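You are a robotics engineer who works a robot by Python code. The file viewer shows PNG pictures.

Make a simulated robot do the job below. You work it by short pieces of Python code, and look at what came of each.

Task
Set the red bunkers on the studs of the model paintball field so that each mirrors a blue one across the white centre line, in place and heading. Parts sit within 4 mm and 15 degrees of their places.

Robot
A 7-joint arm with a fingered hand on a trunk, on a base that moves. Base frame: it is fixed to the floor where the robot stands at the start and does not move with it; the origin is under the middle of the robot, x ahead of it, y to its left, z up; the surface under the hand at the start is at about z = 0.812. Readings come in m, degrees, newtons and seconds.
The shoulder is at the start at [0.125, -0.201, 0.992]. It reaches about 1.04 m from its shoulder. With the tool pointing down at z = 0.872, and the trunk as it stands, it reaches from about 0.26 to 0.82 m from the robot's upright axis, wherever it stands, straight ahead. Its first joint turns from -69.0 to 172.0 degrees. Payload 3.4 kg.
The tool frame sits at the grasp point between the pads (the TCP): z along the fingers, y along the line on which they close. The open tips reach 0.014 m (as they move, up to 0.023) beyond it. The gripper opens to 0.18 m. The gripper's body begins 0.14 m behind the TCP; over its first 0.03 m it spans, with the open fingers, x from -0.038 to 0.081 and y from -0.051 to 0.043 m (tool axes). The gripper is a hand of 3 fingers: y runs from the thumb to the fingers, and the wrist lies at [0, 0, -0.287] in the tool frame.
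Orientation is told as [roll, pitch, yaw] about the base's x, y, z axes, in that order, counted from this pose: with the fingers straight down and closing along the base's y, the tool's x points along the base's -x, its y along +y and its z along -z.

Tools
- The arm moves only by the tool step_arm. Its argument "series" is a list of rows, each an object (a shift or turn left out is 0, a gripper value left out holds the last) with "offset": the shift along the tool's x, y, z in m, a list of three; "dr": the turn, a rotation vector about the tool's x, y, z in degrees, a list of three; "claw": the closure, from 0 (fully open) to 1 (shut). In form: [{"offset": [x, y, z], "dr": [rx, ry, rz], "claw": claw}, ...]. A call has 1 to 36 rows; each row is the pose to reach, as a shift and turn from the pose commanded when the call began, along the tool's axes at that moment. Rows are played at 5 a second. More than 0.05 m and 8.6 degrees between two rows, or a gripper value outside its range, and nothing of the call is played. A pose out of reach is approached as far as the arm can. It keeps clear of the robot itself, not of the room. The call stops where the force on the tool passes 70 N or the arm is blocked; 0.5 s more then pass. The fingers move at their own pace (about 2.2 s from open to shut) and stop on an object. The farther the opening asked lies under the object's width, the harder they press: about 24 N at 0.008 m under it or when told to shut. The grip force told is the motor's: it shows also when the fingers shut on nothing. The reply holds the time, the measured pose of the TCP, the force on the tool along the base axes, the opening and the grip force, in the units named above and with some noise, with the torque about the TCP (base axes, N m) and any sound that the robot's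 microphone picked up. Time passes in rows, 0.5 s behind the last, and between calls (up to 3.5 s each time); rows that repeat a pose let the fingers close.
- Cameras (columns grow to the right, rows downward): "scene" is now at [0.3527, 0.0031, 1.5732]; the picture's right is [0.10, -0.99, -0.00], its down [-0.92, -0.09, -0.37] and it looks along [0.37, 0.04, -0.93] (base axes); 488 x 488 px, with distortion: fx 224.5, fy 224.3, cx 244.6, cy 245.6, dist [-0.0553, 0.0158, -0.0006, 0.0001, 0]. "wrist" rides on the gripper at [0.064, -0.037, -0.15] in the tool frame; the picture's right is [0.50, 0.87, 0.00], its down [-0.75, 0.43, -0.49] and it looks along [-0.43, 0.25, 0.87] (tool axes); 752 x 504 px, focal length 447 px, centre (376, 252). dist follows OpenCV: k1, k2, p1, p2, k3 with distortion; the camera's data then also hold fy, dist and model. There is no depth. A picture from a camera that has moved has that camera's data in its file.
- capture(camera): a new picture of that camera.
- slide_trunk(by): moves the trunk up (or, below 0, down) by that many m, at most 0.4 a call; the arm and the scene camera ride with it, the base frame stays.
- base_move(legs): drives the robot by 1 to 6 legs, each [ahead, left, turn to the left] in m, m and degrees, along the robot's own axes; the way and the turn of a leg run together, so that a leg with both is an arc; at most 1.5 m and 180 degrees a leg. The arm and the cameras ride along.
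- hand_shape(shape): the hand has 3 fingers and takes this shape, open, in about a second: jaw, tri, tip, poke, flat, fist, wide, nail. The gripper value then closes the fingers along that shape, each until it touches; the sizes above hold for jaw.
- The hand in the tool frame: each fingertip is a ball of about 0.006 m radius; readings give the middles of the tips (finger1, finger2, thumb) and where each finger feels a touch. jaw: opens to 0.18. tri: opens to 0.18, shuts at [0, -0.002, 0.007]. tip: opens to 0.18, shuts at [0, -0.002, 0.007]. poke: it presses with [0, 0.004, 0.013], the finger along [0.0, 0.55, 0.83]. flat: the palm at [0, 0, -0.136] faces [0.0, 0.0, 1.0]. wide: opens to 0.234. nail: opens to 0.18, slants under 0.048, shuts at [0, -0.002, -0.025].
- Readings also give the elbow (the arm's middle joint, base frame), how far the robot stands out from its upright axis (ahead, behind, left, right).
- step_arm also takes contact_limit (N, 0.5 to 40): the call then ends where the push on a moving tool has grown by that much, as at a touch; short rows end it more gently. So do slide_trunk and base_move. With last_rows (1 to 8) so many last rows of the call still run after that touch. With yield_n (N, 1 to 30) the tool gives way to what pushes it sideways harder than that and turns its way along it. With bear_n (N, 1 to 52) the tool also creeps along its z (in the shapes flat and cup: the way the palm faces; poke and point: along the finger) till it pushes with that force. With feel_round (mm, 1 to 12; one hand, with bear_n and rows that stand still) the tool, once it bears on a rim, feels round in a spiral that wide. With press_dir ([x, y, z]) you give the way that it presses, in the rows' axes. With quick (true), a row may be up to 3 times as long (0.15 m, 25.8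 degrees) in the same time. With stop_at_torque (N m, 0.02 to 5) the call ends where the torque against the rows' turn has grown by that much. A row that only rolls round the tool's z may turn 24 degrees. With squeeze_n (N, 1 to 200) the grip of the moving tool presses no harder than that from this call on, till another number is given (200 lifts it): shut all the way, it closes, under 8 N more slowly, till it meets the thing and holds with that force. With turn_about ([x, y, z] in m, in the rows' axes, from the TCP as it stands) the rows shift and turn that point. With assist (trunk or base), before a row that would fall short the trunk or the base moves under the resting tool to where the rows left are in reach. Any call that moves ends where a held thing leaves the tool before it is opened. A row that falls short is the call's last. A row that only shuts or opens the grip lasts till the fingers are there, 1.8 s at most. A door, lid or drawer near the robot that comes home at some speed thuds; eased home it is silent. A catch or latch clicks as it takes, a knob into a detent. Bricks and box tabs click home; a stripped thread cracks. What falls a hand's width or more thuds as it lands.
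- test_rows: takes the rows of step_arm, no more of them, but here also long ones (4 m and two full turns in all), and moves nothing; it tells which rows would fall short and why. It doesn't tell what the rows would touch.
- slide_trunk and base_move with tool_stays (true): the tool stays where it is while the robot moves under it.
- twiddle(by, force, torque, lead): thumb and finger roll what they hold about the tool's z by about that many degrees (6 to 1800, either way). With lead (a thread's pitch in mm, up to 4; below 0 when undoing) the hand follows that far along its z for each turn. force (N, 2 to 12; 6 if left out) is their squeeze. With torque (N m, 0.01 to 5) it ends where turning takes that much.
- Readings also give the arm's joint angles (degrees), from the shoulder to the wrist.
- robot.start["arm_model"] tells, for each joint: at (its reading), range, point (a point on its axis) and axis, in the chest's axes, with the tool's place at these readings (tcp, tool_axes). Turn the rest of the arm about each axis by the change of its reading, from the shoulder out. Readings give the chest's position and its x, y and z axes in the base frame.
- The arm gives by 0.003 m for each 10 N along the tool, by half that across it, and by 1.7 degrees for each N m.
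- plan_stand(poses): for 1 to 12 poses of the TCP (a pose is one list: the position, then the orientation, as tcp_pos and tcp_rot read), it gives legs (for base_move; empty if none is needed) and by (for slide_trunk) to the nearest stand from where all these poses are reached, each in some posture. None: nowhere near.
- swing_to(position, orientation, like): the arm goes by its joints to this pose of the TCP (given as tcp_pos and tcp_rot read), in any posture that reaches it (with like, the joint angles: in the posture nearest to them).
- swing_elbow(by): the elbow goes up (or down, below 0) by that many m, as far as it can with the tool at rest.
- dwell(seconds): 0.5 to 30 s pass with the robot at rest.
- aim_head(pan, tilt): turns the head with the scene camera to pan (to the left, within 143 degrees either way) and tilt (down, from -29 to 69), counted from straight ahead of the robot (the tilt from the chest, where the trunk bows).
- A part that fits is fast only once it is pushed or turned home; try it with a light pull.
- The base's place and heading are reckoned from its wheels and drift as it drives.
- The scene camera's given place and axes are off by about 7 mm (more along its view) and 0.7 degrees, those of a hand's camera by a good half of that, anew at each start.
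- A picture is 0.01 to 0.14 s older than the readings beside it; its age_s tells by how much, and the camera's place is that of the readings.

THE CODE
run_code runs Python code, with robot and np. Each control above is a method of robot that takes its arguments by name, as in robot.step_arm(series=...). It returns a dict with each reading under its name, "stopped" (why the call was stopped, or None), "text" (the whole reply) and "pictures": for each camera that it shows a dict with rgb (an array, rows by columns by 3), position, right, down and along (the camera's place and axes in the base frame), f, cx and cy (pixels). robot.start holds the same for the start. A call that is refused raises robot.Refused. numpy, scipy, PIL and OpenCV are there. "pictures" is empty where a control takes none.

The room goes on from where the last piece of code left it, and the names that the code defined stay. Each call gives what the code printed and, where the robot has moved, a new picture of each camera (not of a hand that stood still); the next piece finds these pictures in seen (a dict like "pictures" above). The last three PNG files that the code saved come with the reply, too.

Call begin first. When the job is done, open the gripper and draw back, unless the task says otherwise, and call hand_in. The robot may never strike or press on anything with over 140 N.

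Request:
begin()

```text
The code runs in /workdir/runs/start0.
time: 0.0
tcp_pos: [0.3496, 0.0963, 1.1466]
tcp_rot: [-0.1, 0.1, 0.0]
force: [0.2, -0.5, 0.4]
moment: [-0.01, 0.03, -0.01]
finger_gap: 0.1799
finger_force: 0.0
shape: jaw
fingertips: [[0.0828, 0.048, 0.0071], [-0.0822, 0.048, 0.0067], [0.0006, -0.0956, 0.007]]
joint angles: [152.5, 6.6, -54.7, 96.1, 141.4, -115.0, 25.5]
elbow: [0.3982, -0.2189, 1.2631]
trunk travel left (down, up): [-0.105, 0.437]
robot x, y, heading: [-0.0007, 0.0014, -0.0]
stands out: [0.491, 0.256, 0.238, 0.293]
chest position: [0.1119, -0.0023, 0.9979]
chest axes: [[0.9334, 0.0007, -0.3588], [0.0, 1.0, 0.0019], [0.3588, -0.0017, 0.9334]]
head pan, tilt: [5.8, 67.9]
at 0 s; pictures: scene, wrist
```

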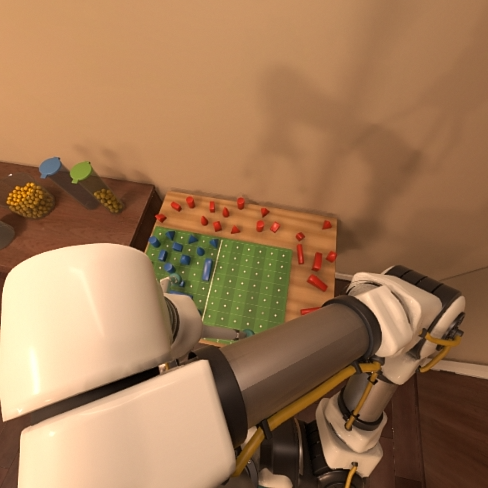

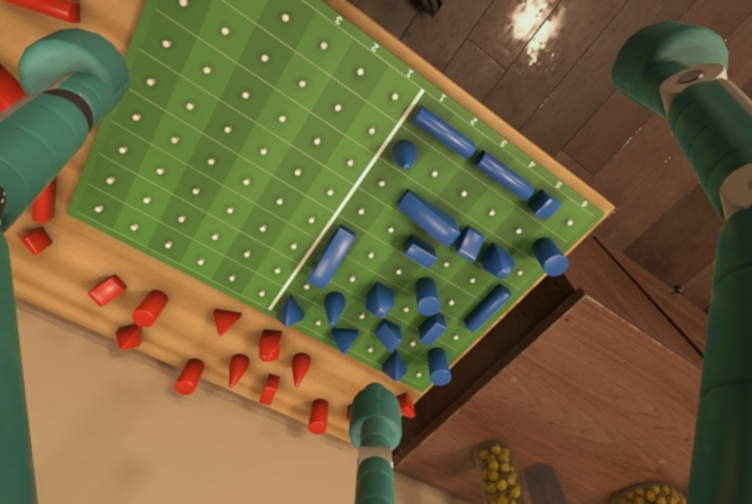

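```python
import numpy as np, cv2
from PIL import Image
s=robot.start
print(s.keys())
for k,v in s.items():
    if k not in('pictures','text'): print(k,v)
for c,p in s['pictures'].items():
    print(c,{k:v for k,v in p.items() if k!='rgb'})
im=s['pictures']['scene']['rgb']
Image.fromarray(im[170:370,130:360]).resize((1380,1200),Image.LANCZOS).save('a.png')
im=s['pictures']['wrist']['rgb']
Image.fromarray(im).resize((1504,1008),Image.LANCZOS).save('b.png')
```

```text
dict_keys(['stopped', 'text', 'time', 'tcp_pos', 'tcp_rot', 'force', 'moment', 'finger_gap', 'finger_force', 'shape', 'fingertips', 'joint angles', 'elbow', 'trunk travel left (down, up)', 'robot x, y, heading', 'stands out', 'chest position', 'chest axes', 'head pan, tilt', 'pictures', 'arm_model'])
stopped None
time 0.0
tcp_pos [0.3496, 0.0963, 1.1466]
tcp_rot [-0.1, 0.1, 0.0]
force [0.2, -0.5, 0.4]
moment [-0.01, 0.03, -0.01]
finger_gap 0.1799
finger_force 0.0
shape jaw
fingertips [[0.0828, 0.048, 0.0071], [-0.0822, 0.048, 0.0067], [0.0006, -0.0956, 0.007]]
joint angles [152.5, 6.6, -54.7, 96.1, 141.4, -115.0, 25.5]
elbow [0.3982, -0.2189, 1.2631]
trunk travel left (down, up) [-0.105, 0.437]
robot x, y, heading [-0.0007, 0.0014, -0.0]
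stands out [0.491, 0.256, 0.238, 0.293]
chest position [0.1119, -0.0023, 0.9979]
chest axes [[0.9334, 0.0007, -0.3588], [0.0, 1.0, 0.0019], [0.3588, -0.0017, 0.9334]]
head pan, tilt [5.8, 67.9]
arm_model {'at': [152.51, 6.61, -54.67, 96.07, 141.36, -115.05, 25.52], 'range': [[-66.0, 170.0], [-23.0, 147.0], [-147.0, 147.0], [2.0, 144.0], [-164.0, 164.0], [-115.0, 115.0], [-172.0, 172.0]], 'point': [[0.0153, -0.1242, -0.0004], [0.0153, -0.1991, -0.0002], [0.0677, -0.2123, 0.1018], [0.175, -0.2169, 0.3509], [0.1293, -0.1247, 0.4088], [0.0605, 0.1017, 0.4911], [0.0804, 0.1015, 0.4398]], 'axis': [[-0.0007, -1.0, 0.0017], [0.8892, -0.0014, -0.4575], [0.4544, -0.1138, 0.8835], [-0.7563, -0.5733, 0.3151], [-0.5161, 0.8189, 0.2513], [0.8418, 0.4307, 0.3254], [0.3618, -0.0029, -0.9322]], 'slides': [False, False, False, False, False, False, False], 'tcp': [0.1644, 0.1008, 0.2233], 'tool_axes': [[-0.9322, 0.0002, -0.3618], [0.0013, 1.0, -0.0026], [0.3618, -0.0029, -0.9322]]}
scene {'position': array([0.3527, 0.0031, 1.5732]), 'right': array([ 0.1006, -0.9949, -0.0023]), 'down': array([-0.9238, -0.0925, -0.3716]), 'along': array([ 0.3695,  0.0395, -0.9284]), 'f': 224.5, 'cx': 244.6, 'cy': 245.6, 'fy': 224.3, 'dist': array([-0.0553,  0.0158, -0.0006,  0.0001,  0.    ]), 'model': 'radial', 'age_s': 0.024}
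wrist {'position': array([0.2852, 0.0575, 1.2955]), 'right': array([-4.994e-01,  8.663e-01,  4.000e-04]), 'down': array([0.7548, 0.4348, 0.4912]), 'along': array([ 0.4253,  0.2455, -0.8711]), 'f': 447.0, 'cx': 376.0, 'cy': 252.0, 'age_s': 0.045}
at 0 s; pictures: a.png, b.png
```

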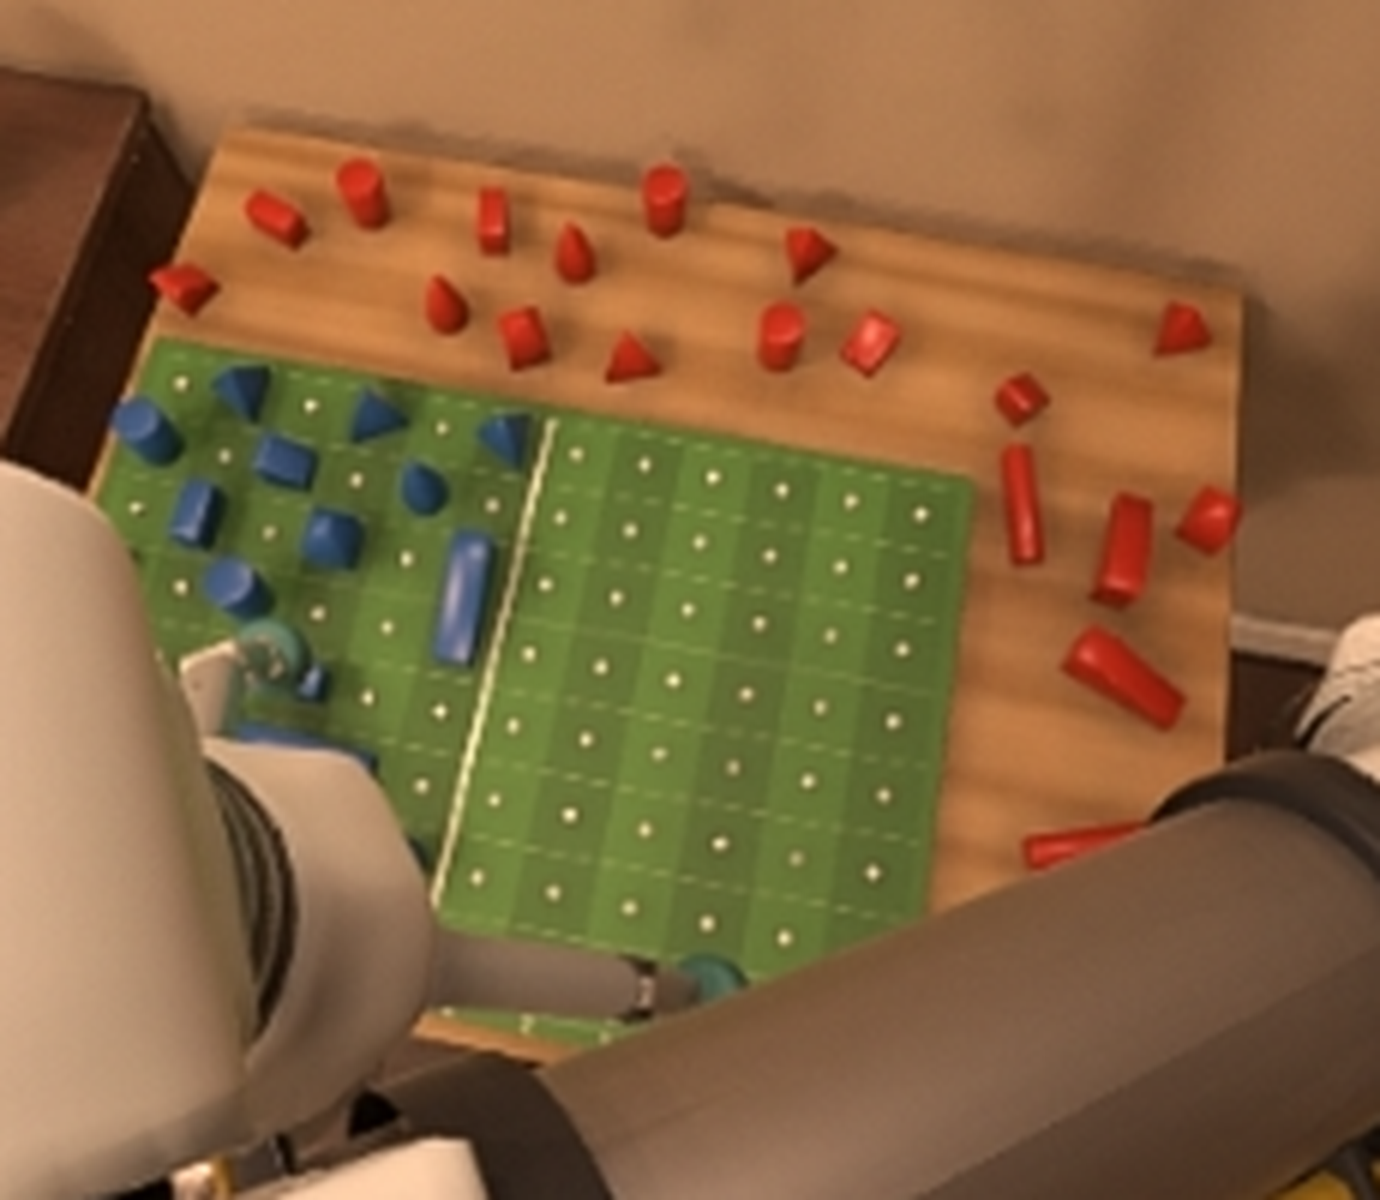

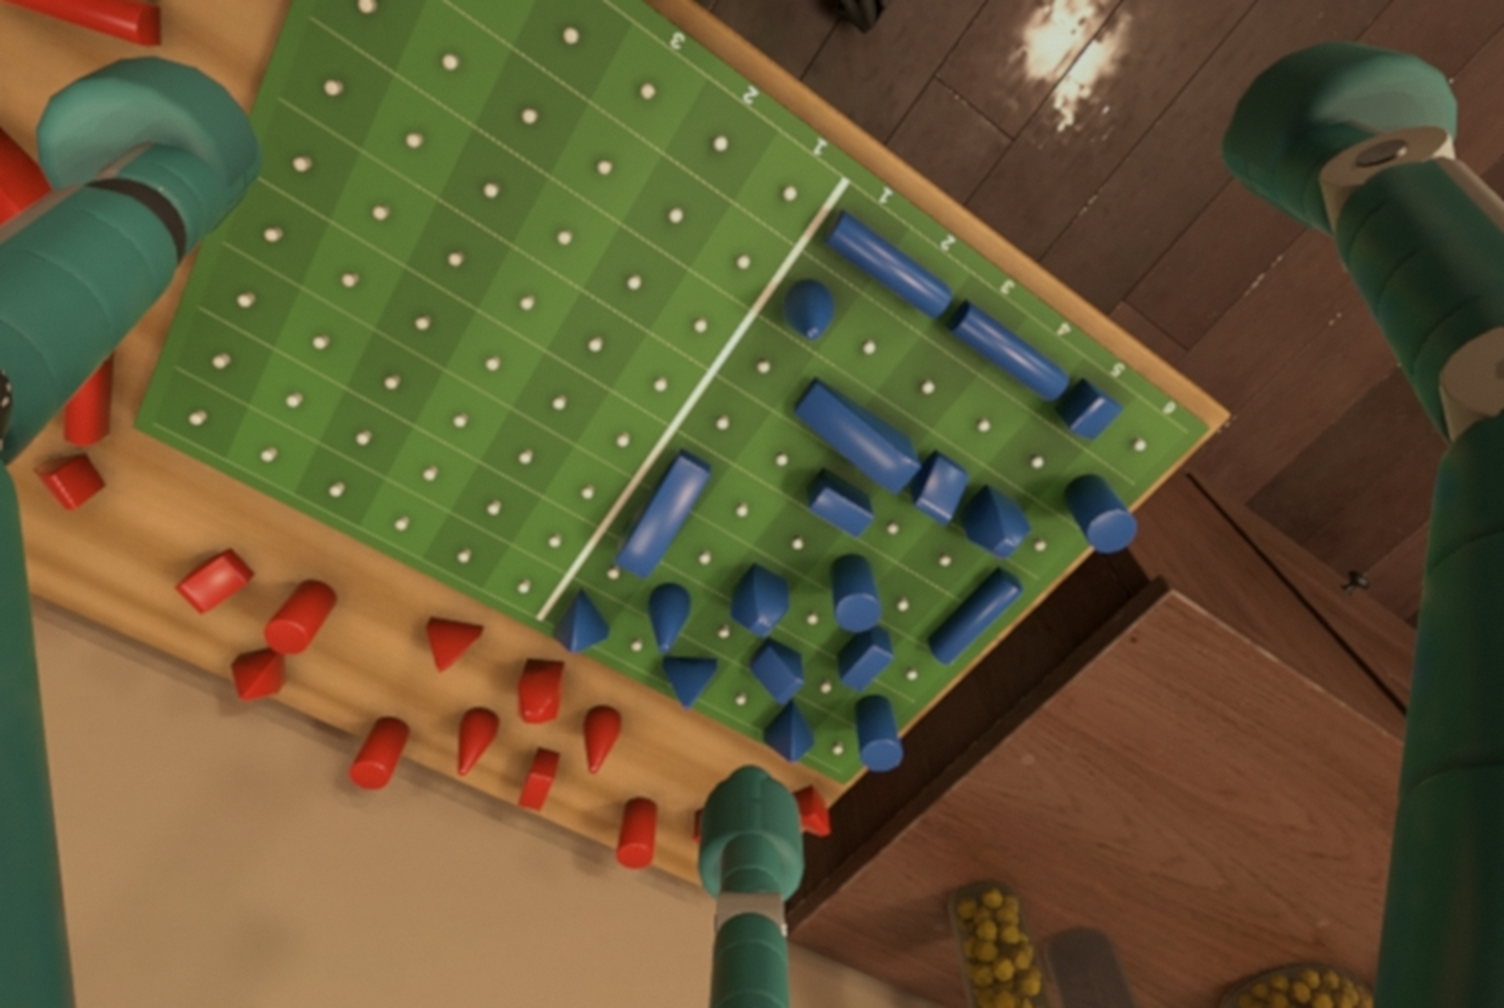

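```python
from scipy.spatial.transform import Rotation as Rot
import time, pickle
R0=np.diag([-1.,1,-1])
def rpy2R(r): return Rot.from_euler('xyz',r,degrees=True).as_matrix()@R0
def R2rpy(R): return Rot.from_matrix(R@R0).as_euler('xyz',degrees=True)
def proj(p,P):
    P=np.asarray(P,float); d=P-p['position']
    x=d@p['right']; y=d@p['down']; z=d@p['along']
    x=x/z; y=y/z
    if 'dist' in p and p['dist'] is not None:
        k1,k2,p1,p2,k3=p['dist']; r2=x*x+y*y
        f=1+k1*r2+k2*r2**2+k3*r2**3
        x,y=x*f+2*p1*x*y+p2*(r2+2*x*x), y*f+p1*(r2+2*y*y)+2*p2*x*y
    return np.stack([p['f']*x+p['cx'],p.get('fy',p['f'])*y+p['cy']],-1)
def ray(p,uv):
    uv=np.asarray(uv,float)
    x=(uv[...,0]-p['cx'])/p['f']; y=(uv[...,1]-p['cy'])/p.get('fy',p['f'])
    if 'dist' in p and p['dist'] is not None:
        K=np.eye(3); q=cv2.undistortPoints(np.stack([x,y],-1).reshape(-1,1,2),K,np.array(p['dist'])).reshape(uv.shape); x,y=q[...,0],q[...,1]
    d=x[...,None]*p['right']+y[...,None]*p['down']+p['along']
    return d/np.linalg.norm(d,axis=-1,keepdims=True)
def onplane(p,uv,z):
    d=ray(p,uv); t=(z-p['position'][2])/d[...,2]
    return p['position']+t[...,None]*d
def ortho(p,z,x0,x1,y0,y1,res=0.0005,grid=0.05):
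    xs=np.arange(x1,x0,-res); ys=np.arange(y1,y0,-res)
    X,Y=np.meshgrid(xs,ys,indexing='ij')
    uv=proj(p,np.stack([X,Y,np.full_like(X,z)],-1)).astype(np.float32)
    o=cv2.remap(p['rgb'],uv[...,0],uv[...,1],cv2.INTER_CUBIC)
    o=np.ascontiguousarray(o)
    if grid:
        for x in np.arange(np.ceil(x0/grid)*grid,x1,grid):
            r=int((x1-x)/res); cv2.line(o,(0,r),(12,r),(255,255,0),1); cv2.putText(o,'%.2f'%x,(14,r+4),0,0.45,(255,255,0),1)
        for y in np.arange(np.ceil(y0/grid)*grid,y1,grid):
            c=int((y1-y)/res); cv2.line(o,(c,0),(c,12),(255,255,0),1); cv2.putText(o,'%.2f'%y,(c-16,26),0,0.45,(255,255,0),1)
    return o
def save(a,n): Image.fromarray(a).save(n)
save(ortho(s['pictures']['scene'],0.812,0.2,0.85,-0.4,0.35,0.0006),'a.png')
save(ortho(s['pictures']['wrist'],0.812,0.2,0.85,-0.4,0.35,0.0006),'b.png')
```

```text
at 0 s; pictures: a.png, b.png
```

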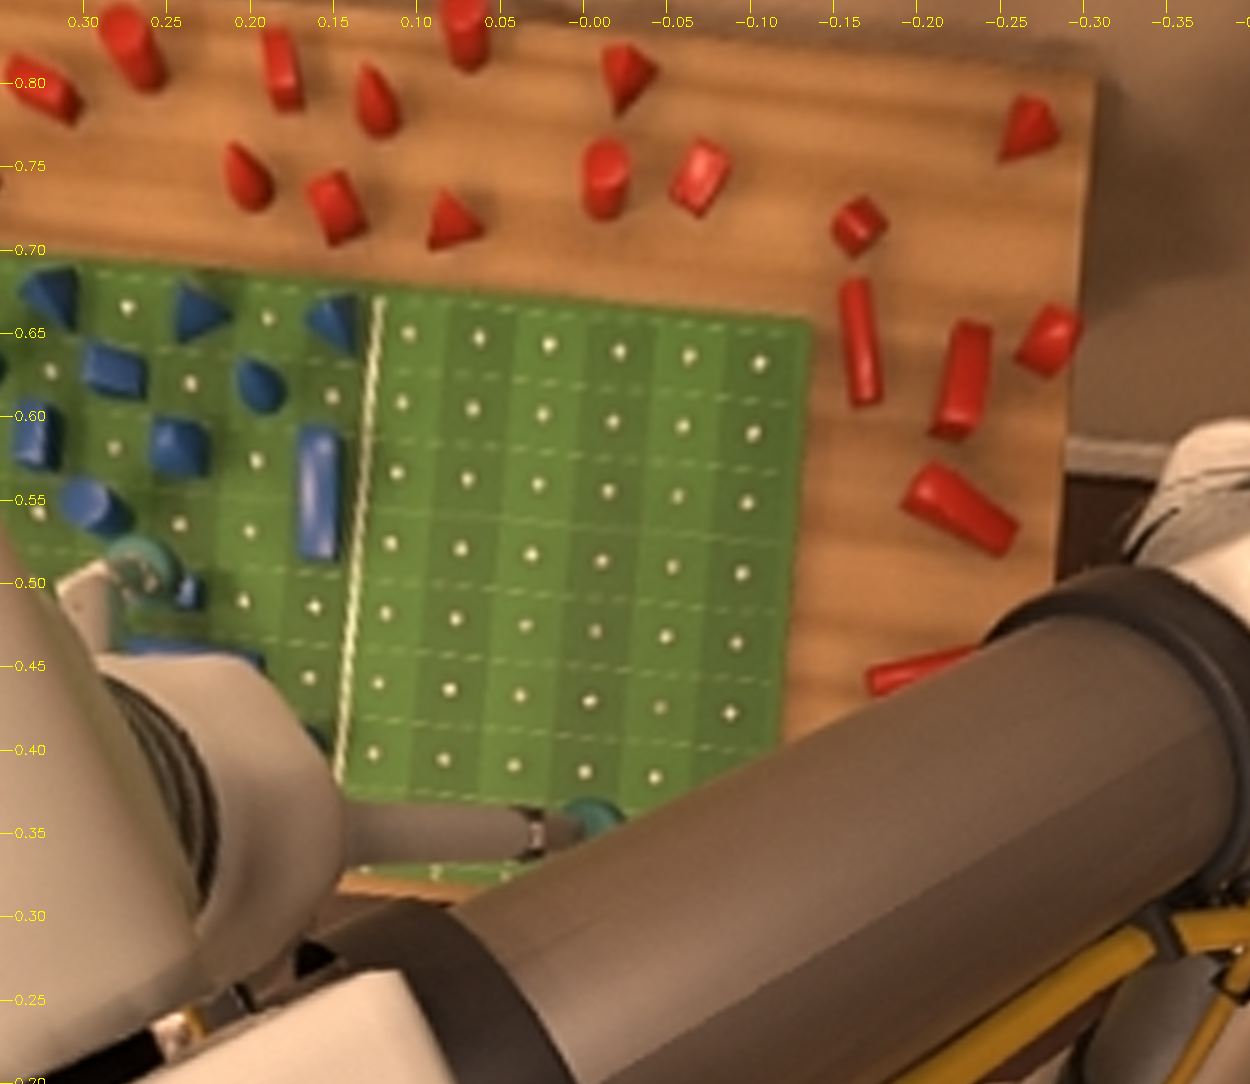

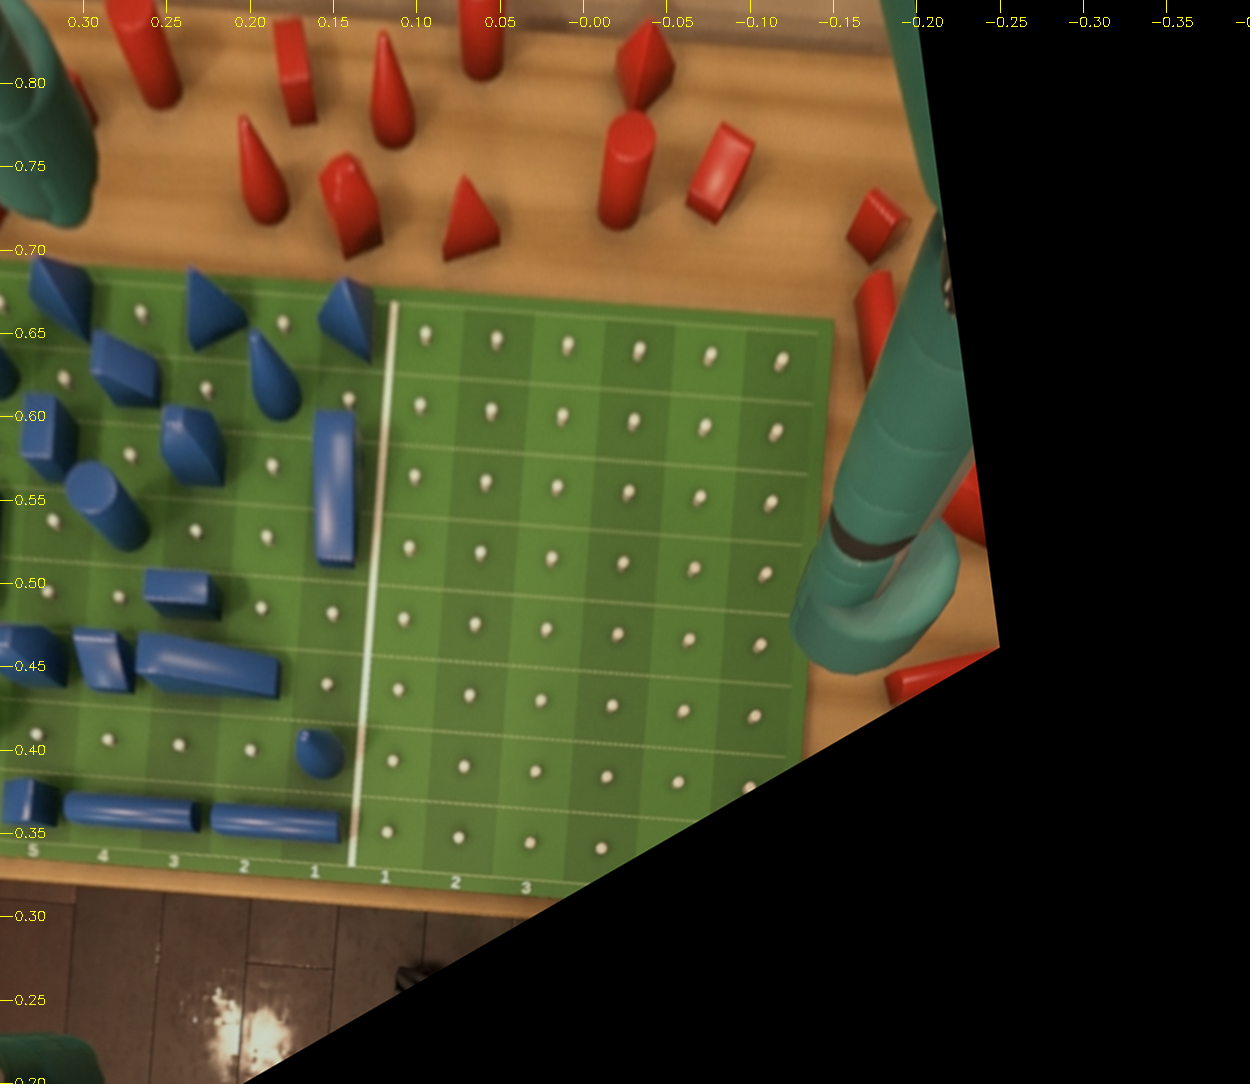

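```python
last=robot.start
def cur():
    return np.array(last['tcp_pos']), rpy2R(last['tcp_rot'])
def brief(r):
    print('t',r.get('time'),'pos',r.get('tcp_pos'),'rot',r.get('tcp_rot'),'F',r.get('force'),'gap',r.get('finger_gap'),'ff',r.get('finger_force'),'stop',r.get('stopped'))
r=robot.hand_shape(shape='tip'); last=r; print(r['text'])
ims=[]
for c in (0.5,0.8,1.0):
    r=robot.step_arm(series=[{'claw':c}]*3); last=r; print(r['text'])
    ims.append(r['pictures']['wrist']['rgb'])
save(np.vstack(ims),'a.png')
```

```text
time: 0.9
tcp_pos: [0.3497, 0.096, 1.1468]
tcp_rot: [0.0, 0.1, 0.0]
force: [-0.6, -1.1, -0.5]
moment: [0.02, -0.01, 0.02]
finger_gap: 0.1799
finger_force: 0.0
shape: tip
fingertips: [[0.0828, 0.048, 0.0071], [-0.0822, 0.048, 0.0067], [0.0006, -0.0956, 0.007]]
joint angles: [152.5, 6.7, -54.6, 96.1, 141.4, -115.0, 25.5]
elbow: [0.4031, -0.221, 1.262]
trunk travel left (down, up): [-0.105, 0.437]
robot x, y, heading: [-0.0007, 0.0014, -0.0]
stands out: [0.491, 0.256, 0.238, 0.293]
chest position: [0.1119, -0.0023, 0.9979]
chest axes: [[0.9334, 0.0007, -0.3588], [0.0, 1.0, 0.0019], [0.3588, -0.0017, 0.9334]]
head pan, tilt: [5.8, 67.9]
time: 4.2
tcp_pos: [0.3482, 0.0982, 1.1467]
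tcp_rot: [0.0, 0.1, 0.0]
force: [-0.3, 0.7, 0.2]
mean force: [0.04, 0.03, 0.11]
moment: [0.0, -0.01, 0.0]
finger_gap: 0.0899
finger_force: 0.0
shape: tip
fingertips: [[0.0436, 0.0252, 0.0083], [-0.0434, 0.0245, 0.0075], [-0.0002, -0.0525, 0.008]]
joint angles: [152.6, 6.4, -54.6, 95.9, 141.4, -115.0, 25.6]
elbow: [0.4023, -0.218, 1.2627]
joints allow a turn about the tool's z of: [20.0, -190.0]
trunk travel left (down, up): [-0.105, 0.437]
robot x, y, heading: [-0.0007, 0.0014, -0.0]
stands out: [0.49, 0.256, 0.238, 0.292]
chest position: [0.1119, -0.0022, 0.9979]
chest axes: [[0.9334, 0.0006, -0.3587], [0.0, 1.0, 0.0018], [0.3587, -0.0017, 0.9334]]
head pan, tilt: [5.8, 67.9]
Traceback (most recent call last):
  File "code3", line 11, in <module>
    ims.append(r['pictures']['wrist']['rgb'])
               ~~~~~~~~~~~~~^^^^^^^^^
KeyError: 'wrist'
at 4 s; pictures: scene, wrist
```

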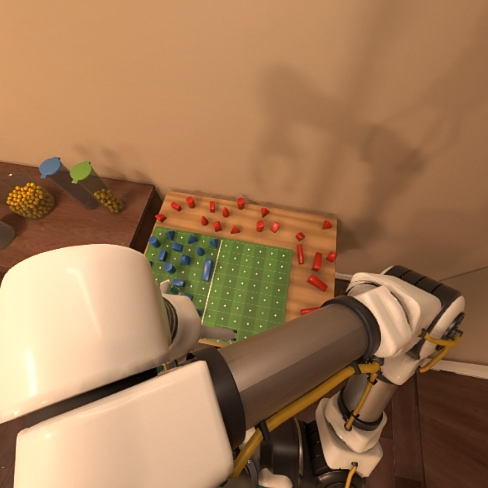

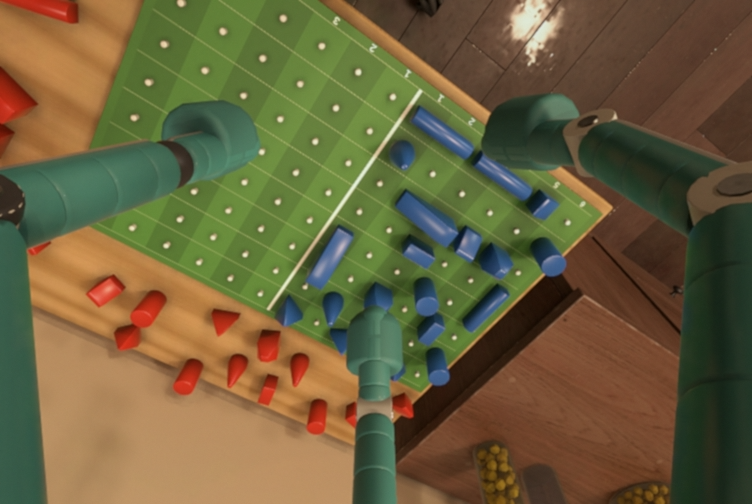

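```python
def cap(c='wrist'):
    r=robot.capture(camera=c); 
    p=r['pictures'][c]; 
    return p,r
p,r=cap(); print(r.keys()); print(r['text'])
ims=[]
for c in (0.8,1.0):
    r=robot.step_arm(series=[{'claw':c}]*3); last=r; print(r['finger_gap'],r['fingertips'],r['finger_force'])
    ims.append(cap()[0]['rgb'])
r=robot.hand_shape(shape='jaw')
for c in (0.8,1.0):
    r=robot.step_arm(series=[{'claw':c}]*3); last=r; print(r['finger_gap'],r['fingertips'],r['finger_force'])
    ims.append(cap()[0]['rgb'])
r=robot.hand_shape(shape='nail')
for c in (0.8,1.0):
    r=robot.step_arm(series=[{'claw':c}]*3); last=r; print(r['finger_gap'],r['fingertips'],r['finger_force'])
    ims.append(cap()[0]['rgb'])
save(np.vstack([np.hstack(ims[i:i+2]) for i in (0,2,4)]),'a.png')
```

```text
dict_keys(['stopped', 'text', 'taken', 'pictures'])
taken
0.0348 [[0.0218, 0.0129, 0.0086], [-0.0206, 0.0124, 0.0078], [-0.0001, -0.0234, 0.0075]] 0.1
0.0 [[0.0038, 0.0036, 0.0076], [-0.0044, 0.0029, 0.0077], [-0.0005, -0.0027, 0.0053]] 24.2
0.0361 [[0.0212, 0.0121, 0.0073], [-0.0214, 0.0118, 0.007], [0.0001, -0.0238, 0.0073]] 0.1
0.0 [[0.0032, 0.0032, 0.0079], [-0.0039, 0.0032, 0.0079], [0.0007, -0.0027, 0.0054]] 24.1
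0.0358 [[0.0201, 0.0123, -0.0252], [-0.0207, 0.0124, -0.025], [0.0, -0.024, -0.025]] 0.0
0.0 [[0.0038, 0.0032, -0.0252], [-0.004, 0.0029, -0.0266], [0.0, -0.0027, -0.0252]] 24.0
at 20 s; pictures: scene, wrist, a.png
```

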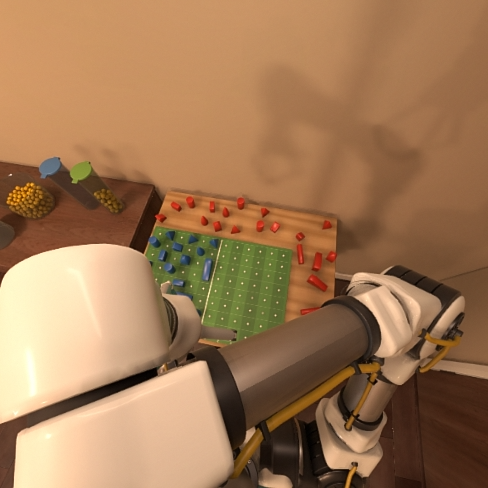

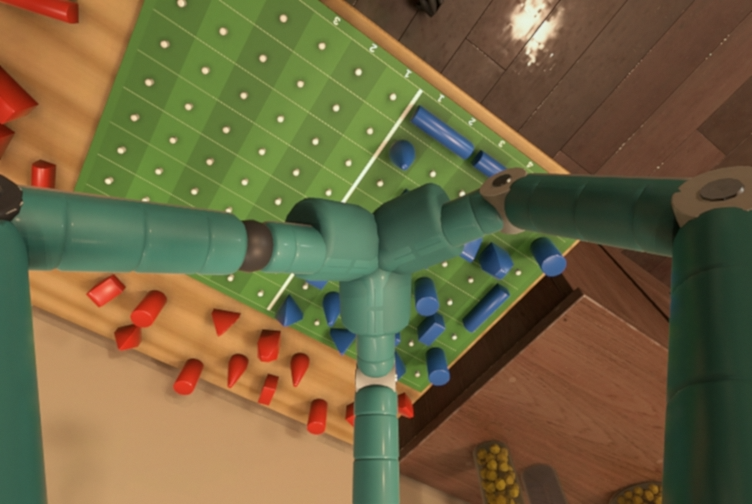

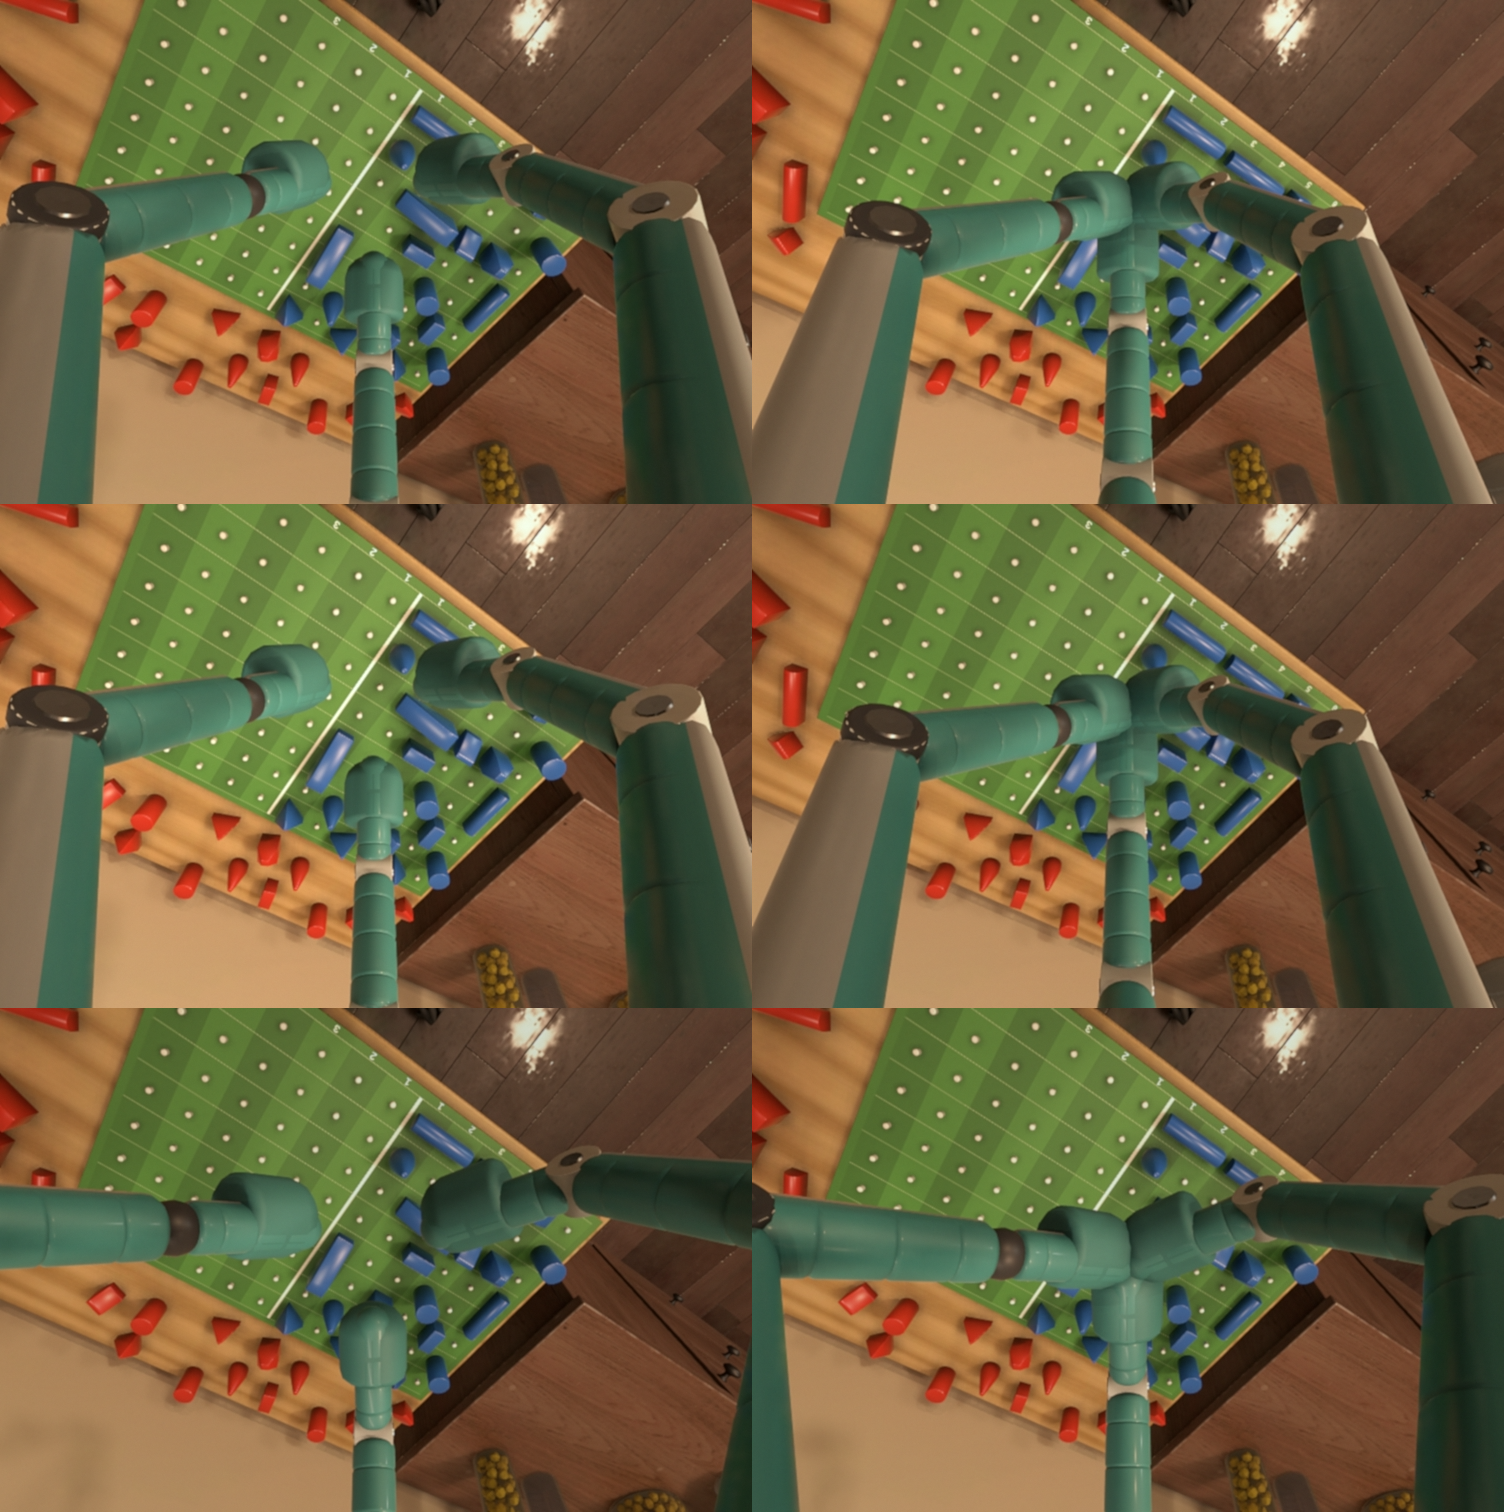

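```python
from scipy.spatial.transform import Slerp
LOG=[]
def upd(r):
    global last
    if 'tcp_pos' in r: last=r; LOG.append({k:v for k,v in r.items() if k not in('pictures',)})
    return r
def mkrows(way,p0=None,Rc=None,step=0.04,astep=8.0,claw=None):
    if p0 is None: p0,Rc=cur()
    rows=[]; pa,Ra=p0,Rc
    for (pb,Rb) in way:
        pb=np.asarray(pb,float)
        rv=Rot.from_matrix(Ra.T@Rb).as_rotvec()
        n=max(1,int(np.ceil(max(np.linalg.norm(pb-pa)/step,np.degrees(np.linalg.norm(rv))/astep))))
        for i in range(1,n+1):
            p=pa+(pb-pa)*i/n; R=Ra@Rot.from_rotvec(rv*i/n).as_matrix()
            row={'offset':(Rc.T@(p-p0)).tolist(),'dr':np.degrees(Rot.from_matrix(Rc.T@R).as_rotvec()).tolist()}
            if claw is not None: row['claw']=float(claw)
            rows.append(row)
        pa,Ra=pb,Rb
    return rows
def goto(p,rot=None,step=0.04,astep=8.0,claw=None,hold=1,**kw):
    R=cur()[1] if rot is None else (rpy2R(rot) if np.ndim(rot)==1 else rot)
    for it in range(4):
        rows=mkrows([(p,R)],step=step,astep=astep,claw=claw)
        full=len(rows)<=36-hold
        rows=rows+[rows[-1]]*hold if full else rows[:30]
        r=upd(robot.step_arm(series=rows,**kw))
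        if r['stopped'] or full: break
    return r
def test(p,rot):
    R=rpy2R(rot) if np.ndim(rot)==1 else rot
    rows=mkrows([(p,R)],step=0.1,astep=20)
    return robot.test_rows(series=rows)['text']
VIEWS=[]
def view(n=2):
    # still picture together with readings
    r=upd(robot.dwell(seconds=0.5))
    ps=[cap()[0] for i in range(n)]
    p=dict(ps[0]); p['rgb']=np.mean([q['rgb'].astype(float) for q in ps],0).round().astype(np.uint8)
    p['tcp_pos']=np.array(r['tcp_pos']); p['tcp_rot']=np.array(r['tcp_rot']); p['joints']=r['joint angles']; p['tips']=r['fingertips']; p['base']=r['robot x, y, heading']
    p['poss']=[q['position'] for q in ps]
    VIEWS.append(p); return p
upd(robot.step_arm(series=[{'claw':0}]*2))
upd(robot.hand_shape(shape='wide'))
for p,rot in [([0.45,0.15,1.0],[0,0,0]),([0.45,0.15,0.95],[0,0,-30]),([0.45,0.15,0.95],[0,0,60]),([0.45,0.15,0.95],[0,0,150]),([0.45,0.15,0.95],[0,0,-120])]:
    print(p,rot,test(p,rot))
```

```text
[0.45, 0.15, 1.0] [0, 0, 0] every row is in reach
fingertips at the last pose, as now bent (base frame): [[0.342, 0.212, 1.01], [0.557, 0.212, 1.01], [0.45, 0.026, 1.009]]
[0.45, 0.15, 0.95] [0, 0, -30] every row is in reach
fingertips at the last pose, as now bent (base frame): [[0.388, 0.257, 0.96], [0.574, 0.15, 0.96], [0.388, 0.042, 0.959]]
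[0.45, 0.15, 0.95] [0, 0, 60] every row is in reach
fingertips at the last pose, as now bent (base frame): [[0.343, 0.087, 0.96], [0.45, 0.273, 0.96], [0.558, 0.088, 0.959]]
[0.45, 0.15, 0.95] [0, 0, 150] every row is in reach
fingertips at the last pose, as now bent (base frame): [[0.513, 0.042, 0.96], [0.327, 0.15, 0.96], [0.512, 0.257, 0.959]]
[0.45, 0.15, 0.95] [0, 0, -120] every row is in reach
fingertips at the last pose, as now bent (base frame): [[0.558, 0.212, 0.96], [0.451, 0.026, 0.96], [0.343, 0.212, 0.959]]
at 22 s; pictures: scene, wrist
```

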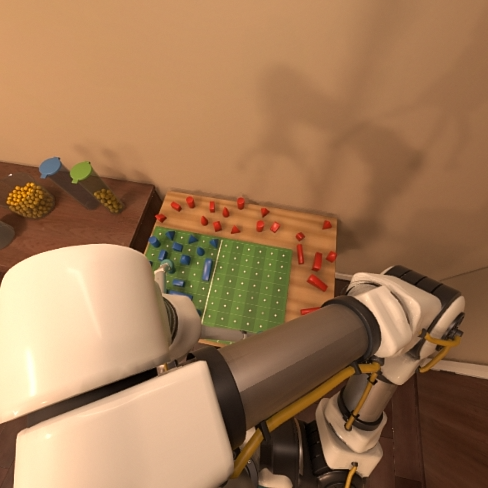

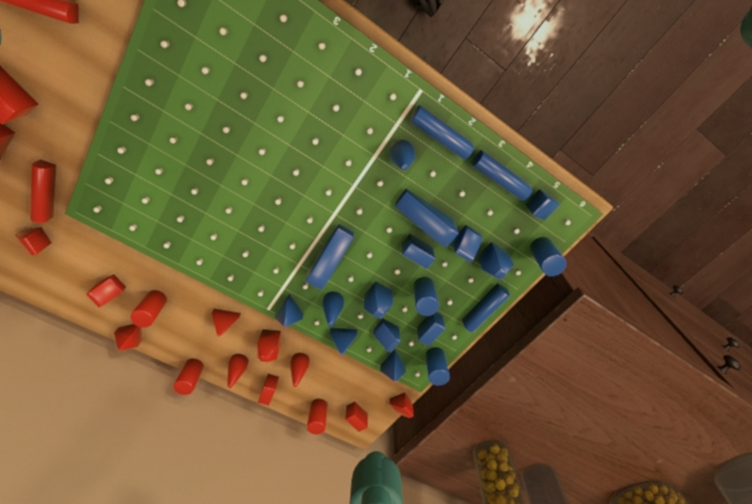

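```python
view()
for p,rot in [([0.45,0.22,0.99],[0,0,-30]),([0.45,0.02,0.99],[0,0,-30]),([0.55,-0.12,0.99],[0,0,-30])]:
    r=goto(p,rot); brief(r); print(r['joint angles'],r['elbow'])
    v=view()
for i,n in zip((1,2,3),'abc'):
    Image.fromarray(VIEWS[i]['rgb']).resize((1504,1008),Image.LANCZOS).save(n+'.png')
```

```text
t 24.1 pos [0.4506, 0.2172, 0.9913] rot [-0.1, -0.1, -30.1] F [0.4, 0.7, 0.1] gap 0.2337 ff 0.1 stop None
[144.1, -4.2, -75.3, 92.7, 124.1, -98.6, 43.9] [0.4376, -0.1429, 1.2101]
t 26.7 pos [0.4483, 0.0236, 0.9875] rot [0.2, 0.2, -30.1] F [-0.1, 0.0, 0.2] gap 0.2337 ff 0.1 stop None
[142.9, 24.2, -71.8, 118.1, 130.8, -100.8, 42.8] [0.4316, -0.3326, 1.1896]
t 29.0 pos [0.5524, -0.1222, 0.9895] rot [-0.1, 0.3, -29.9] F [-0.6, -0.1, 0.1] gap 0.2337 ff 0.0 stop None
[143.7, 40.4, -81.6, 111.5, 125.1, -106.7, 18.1] [0.3899, -0.4277, 1.1612]
at 30 s; pictures: scene, wrist, a.png, b.png, c.png
```

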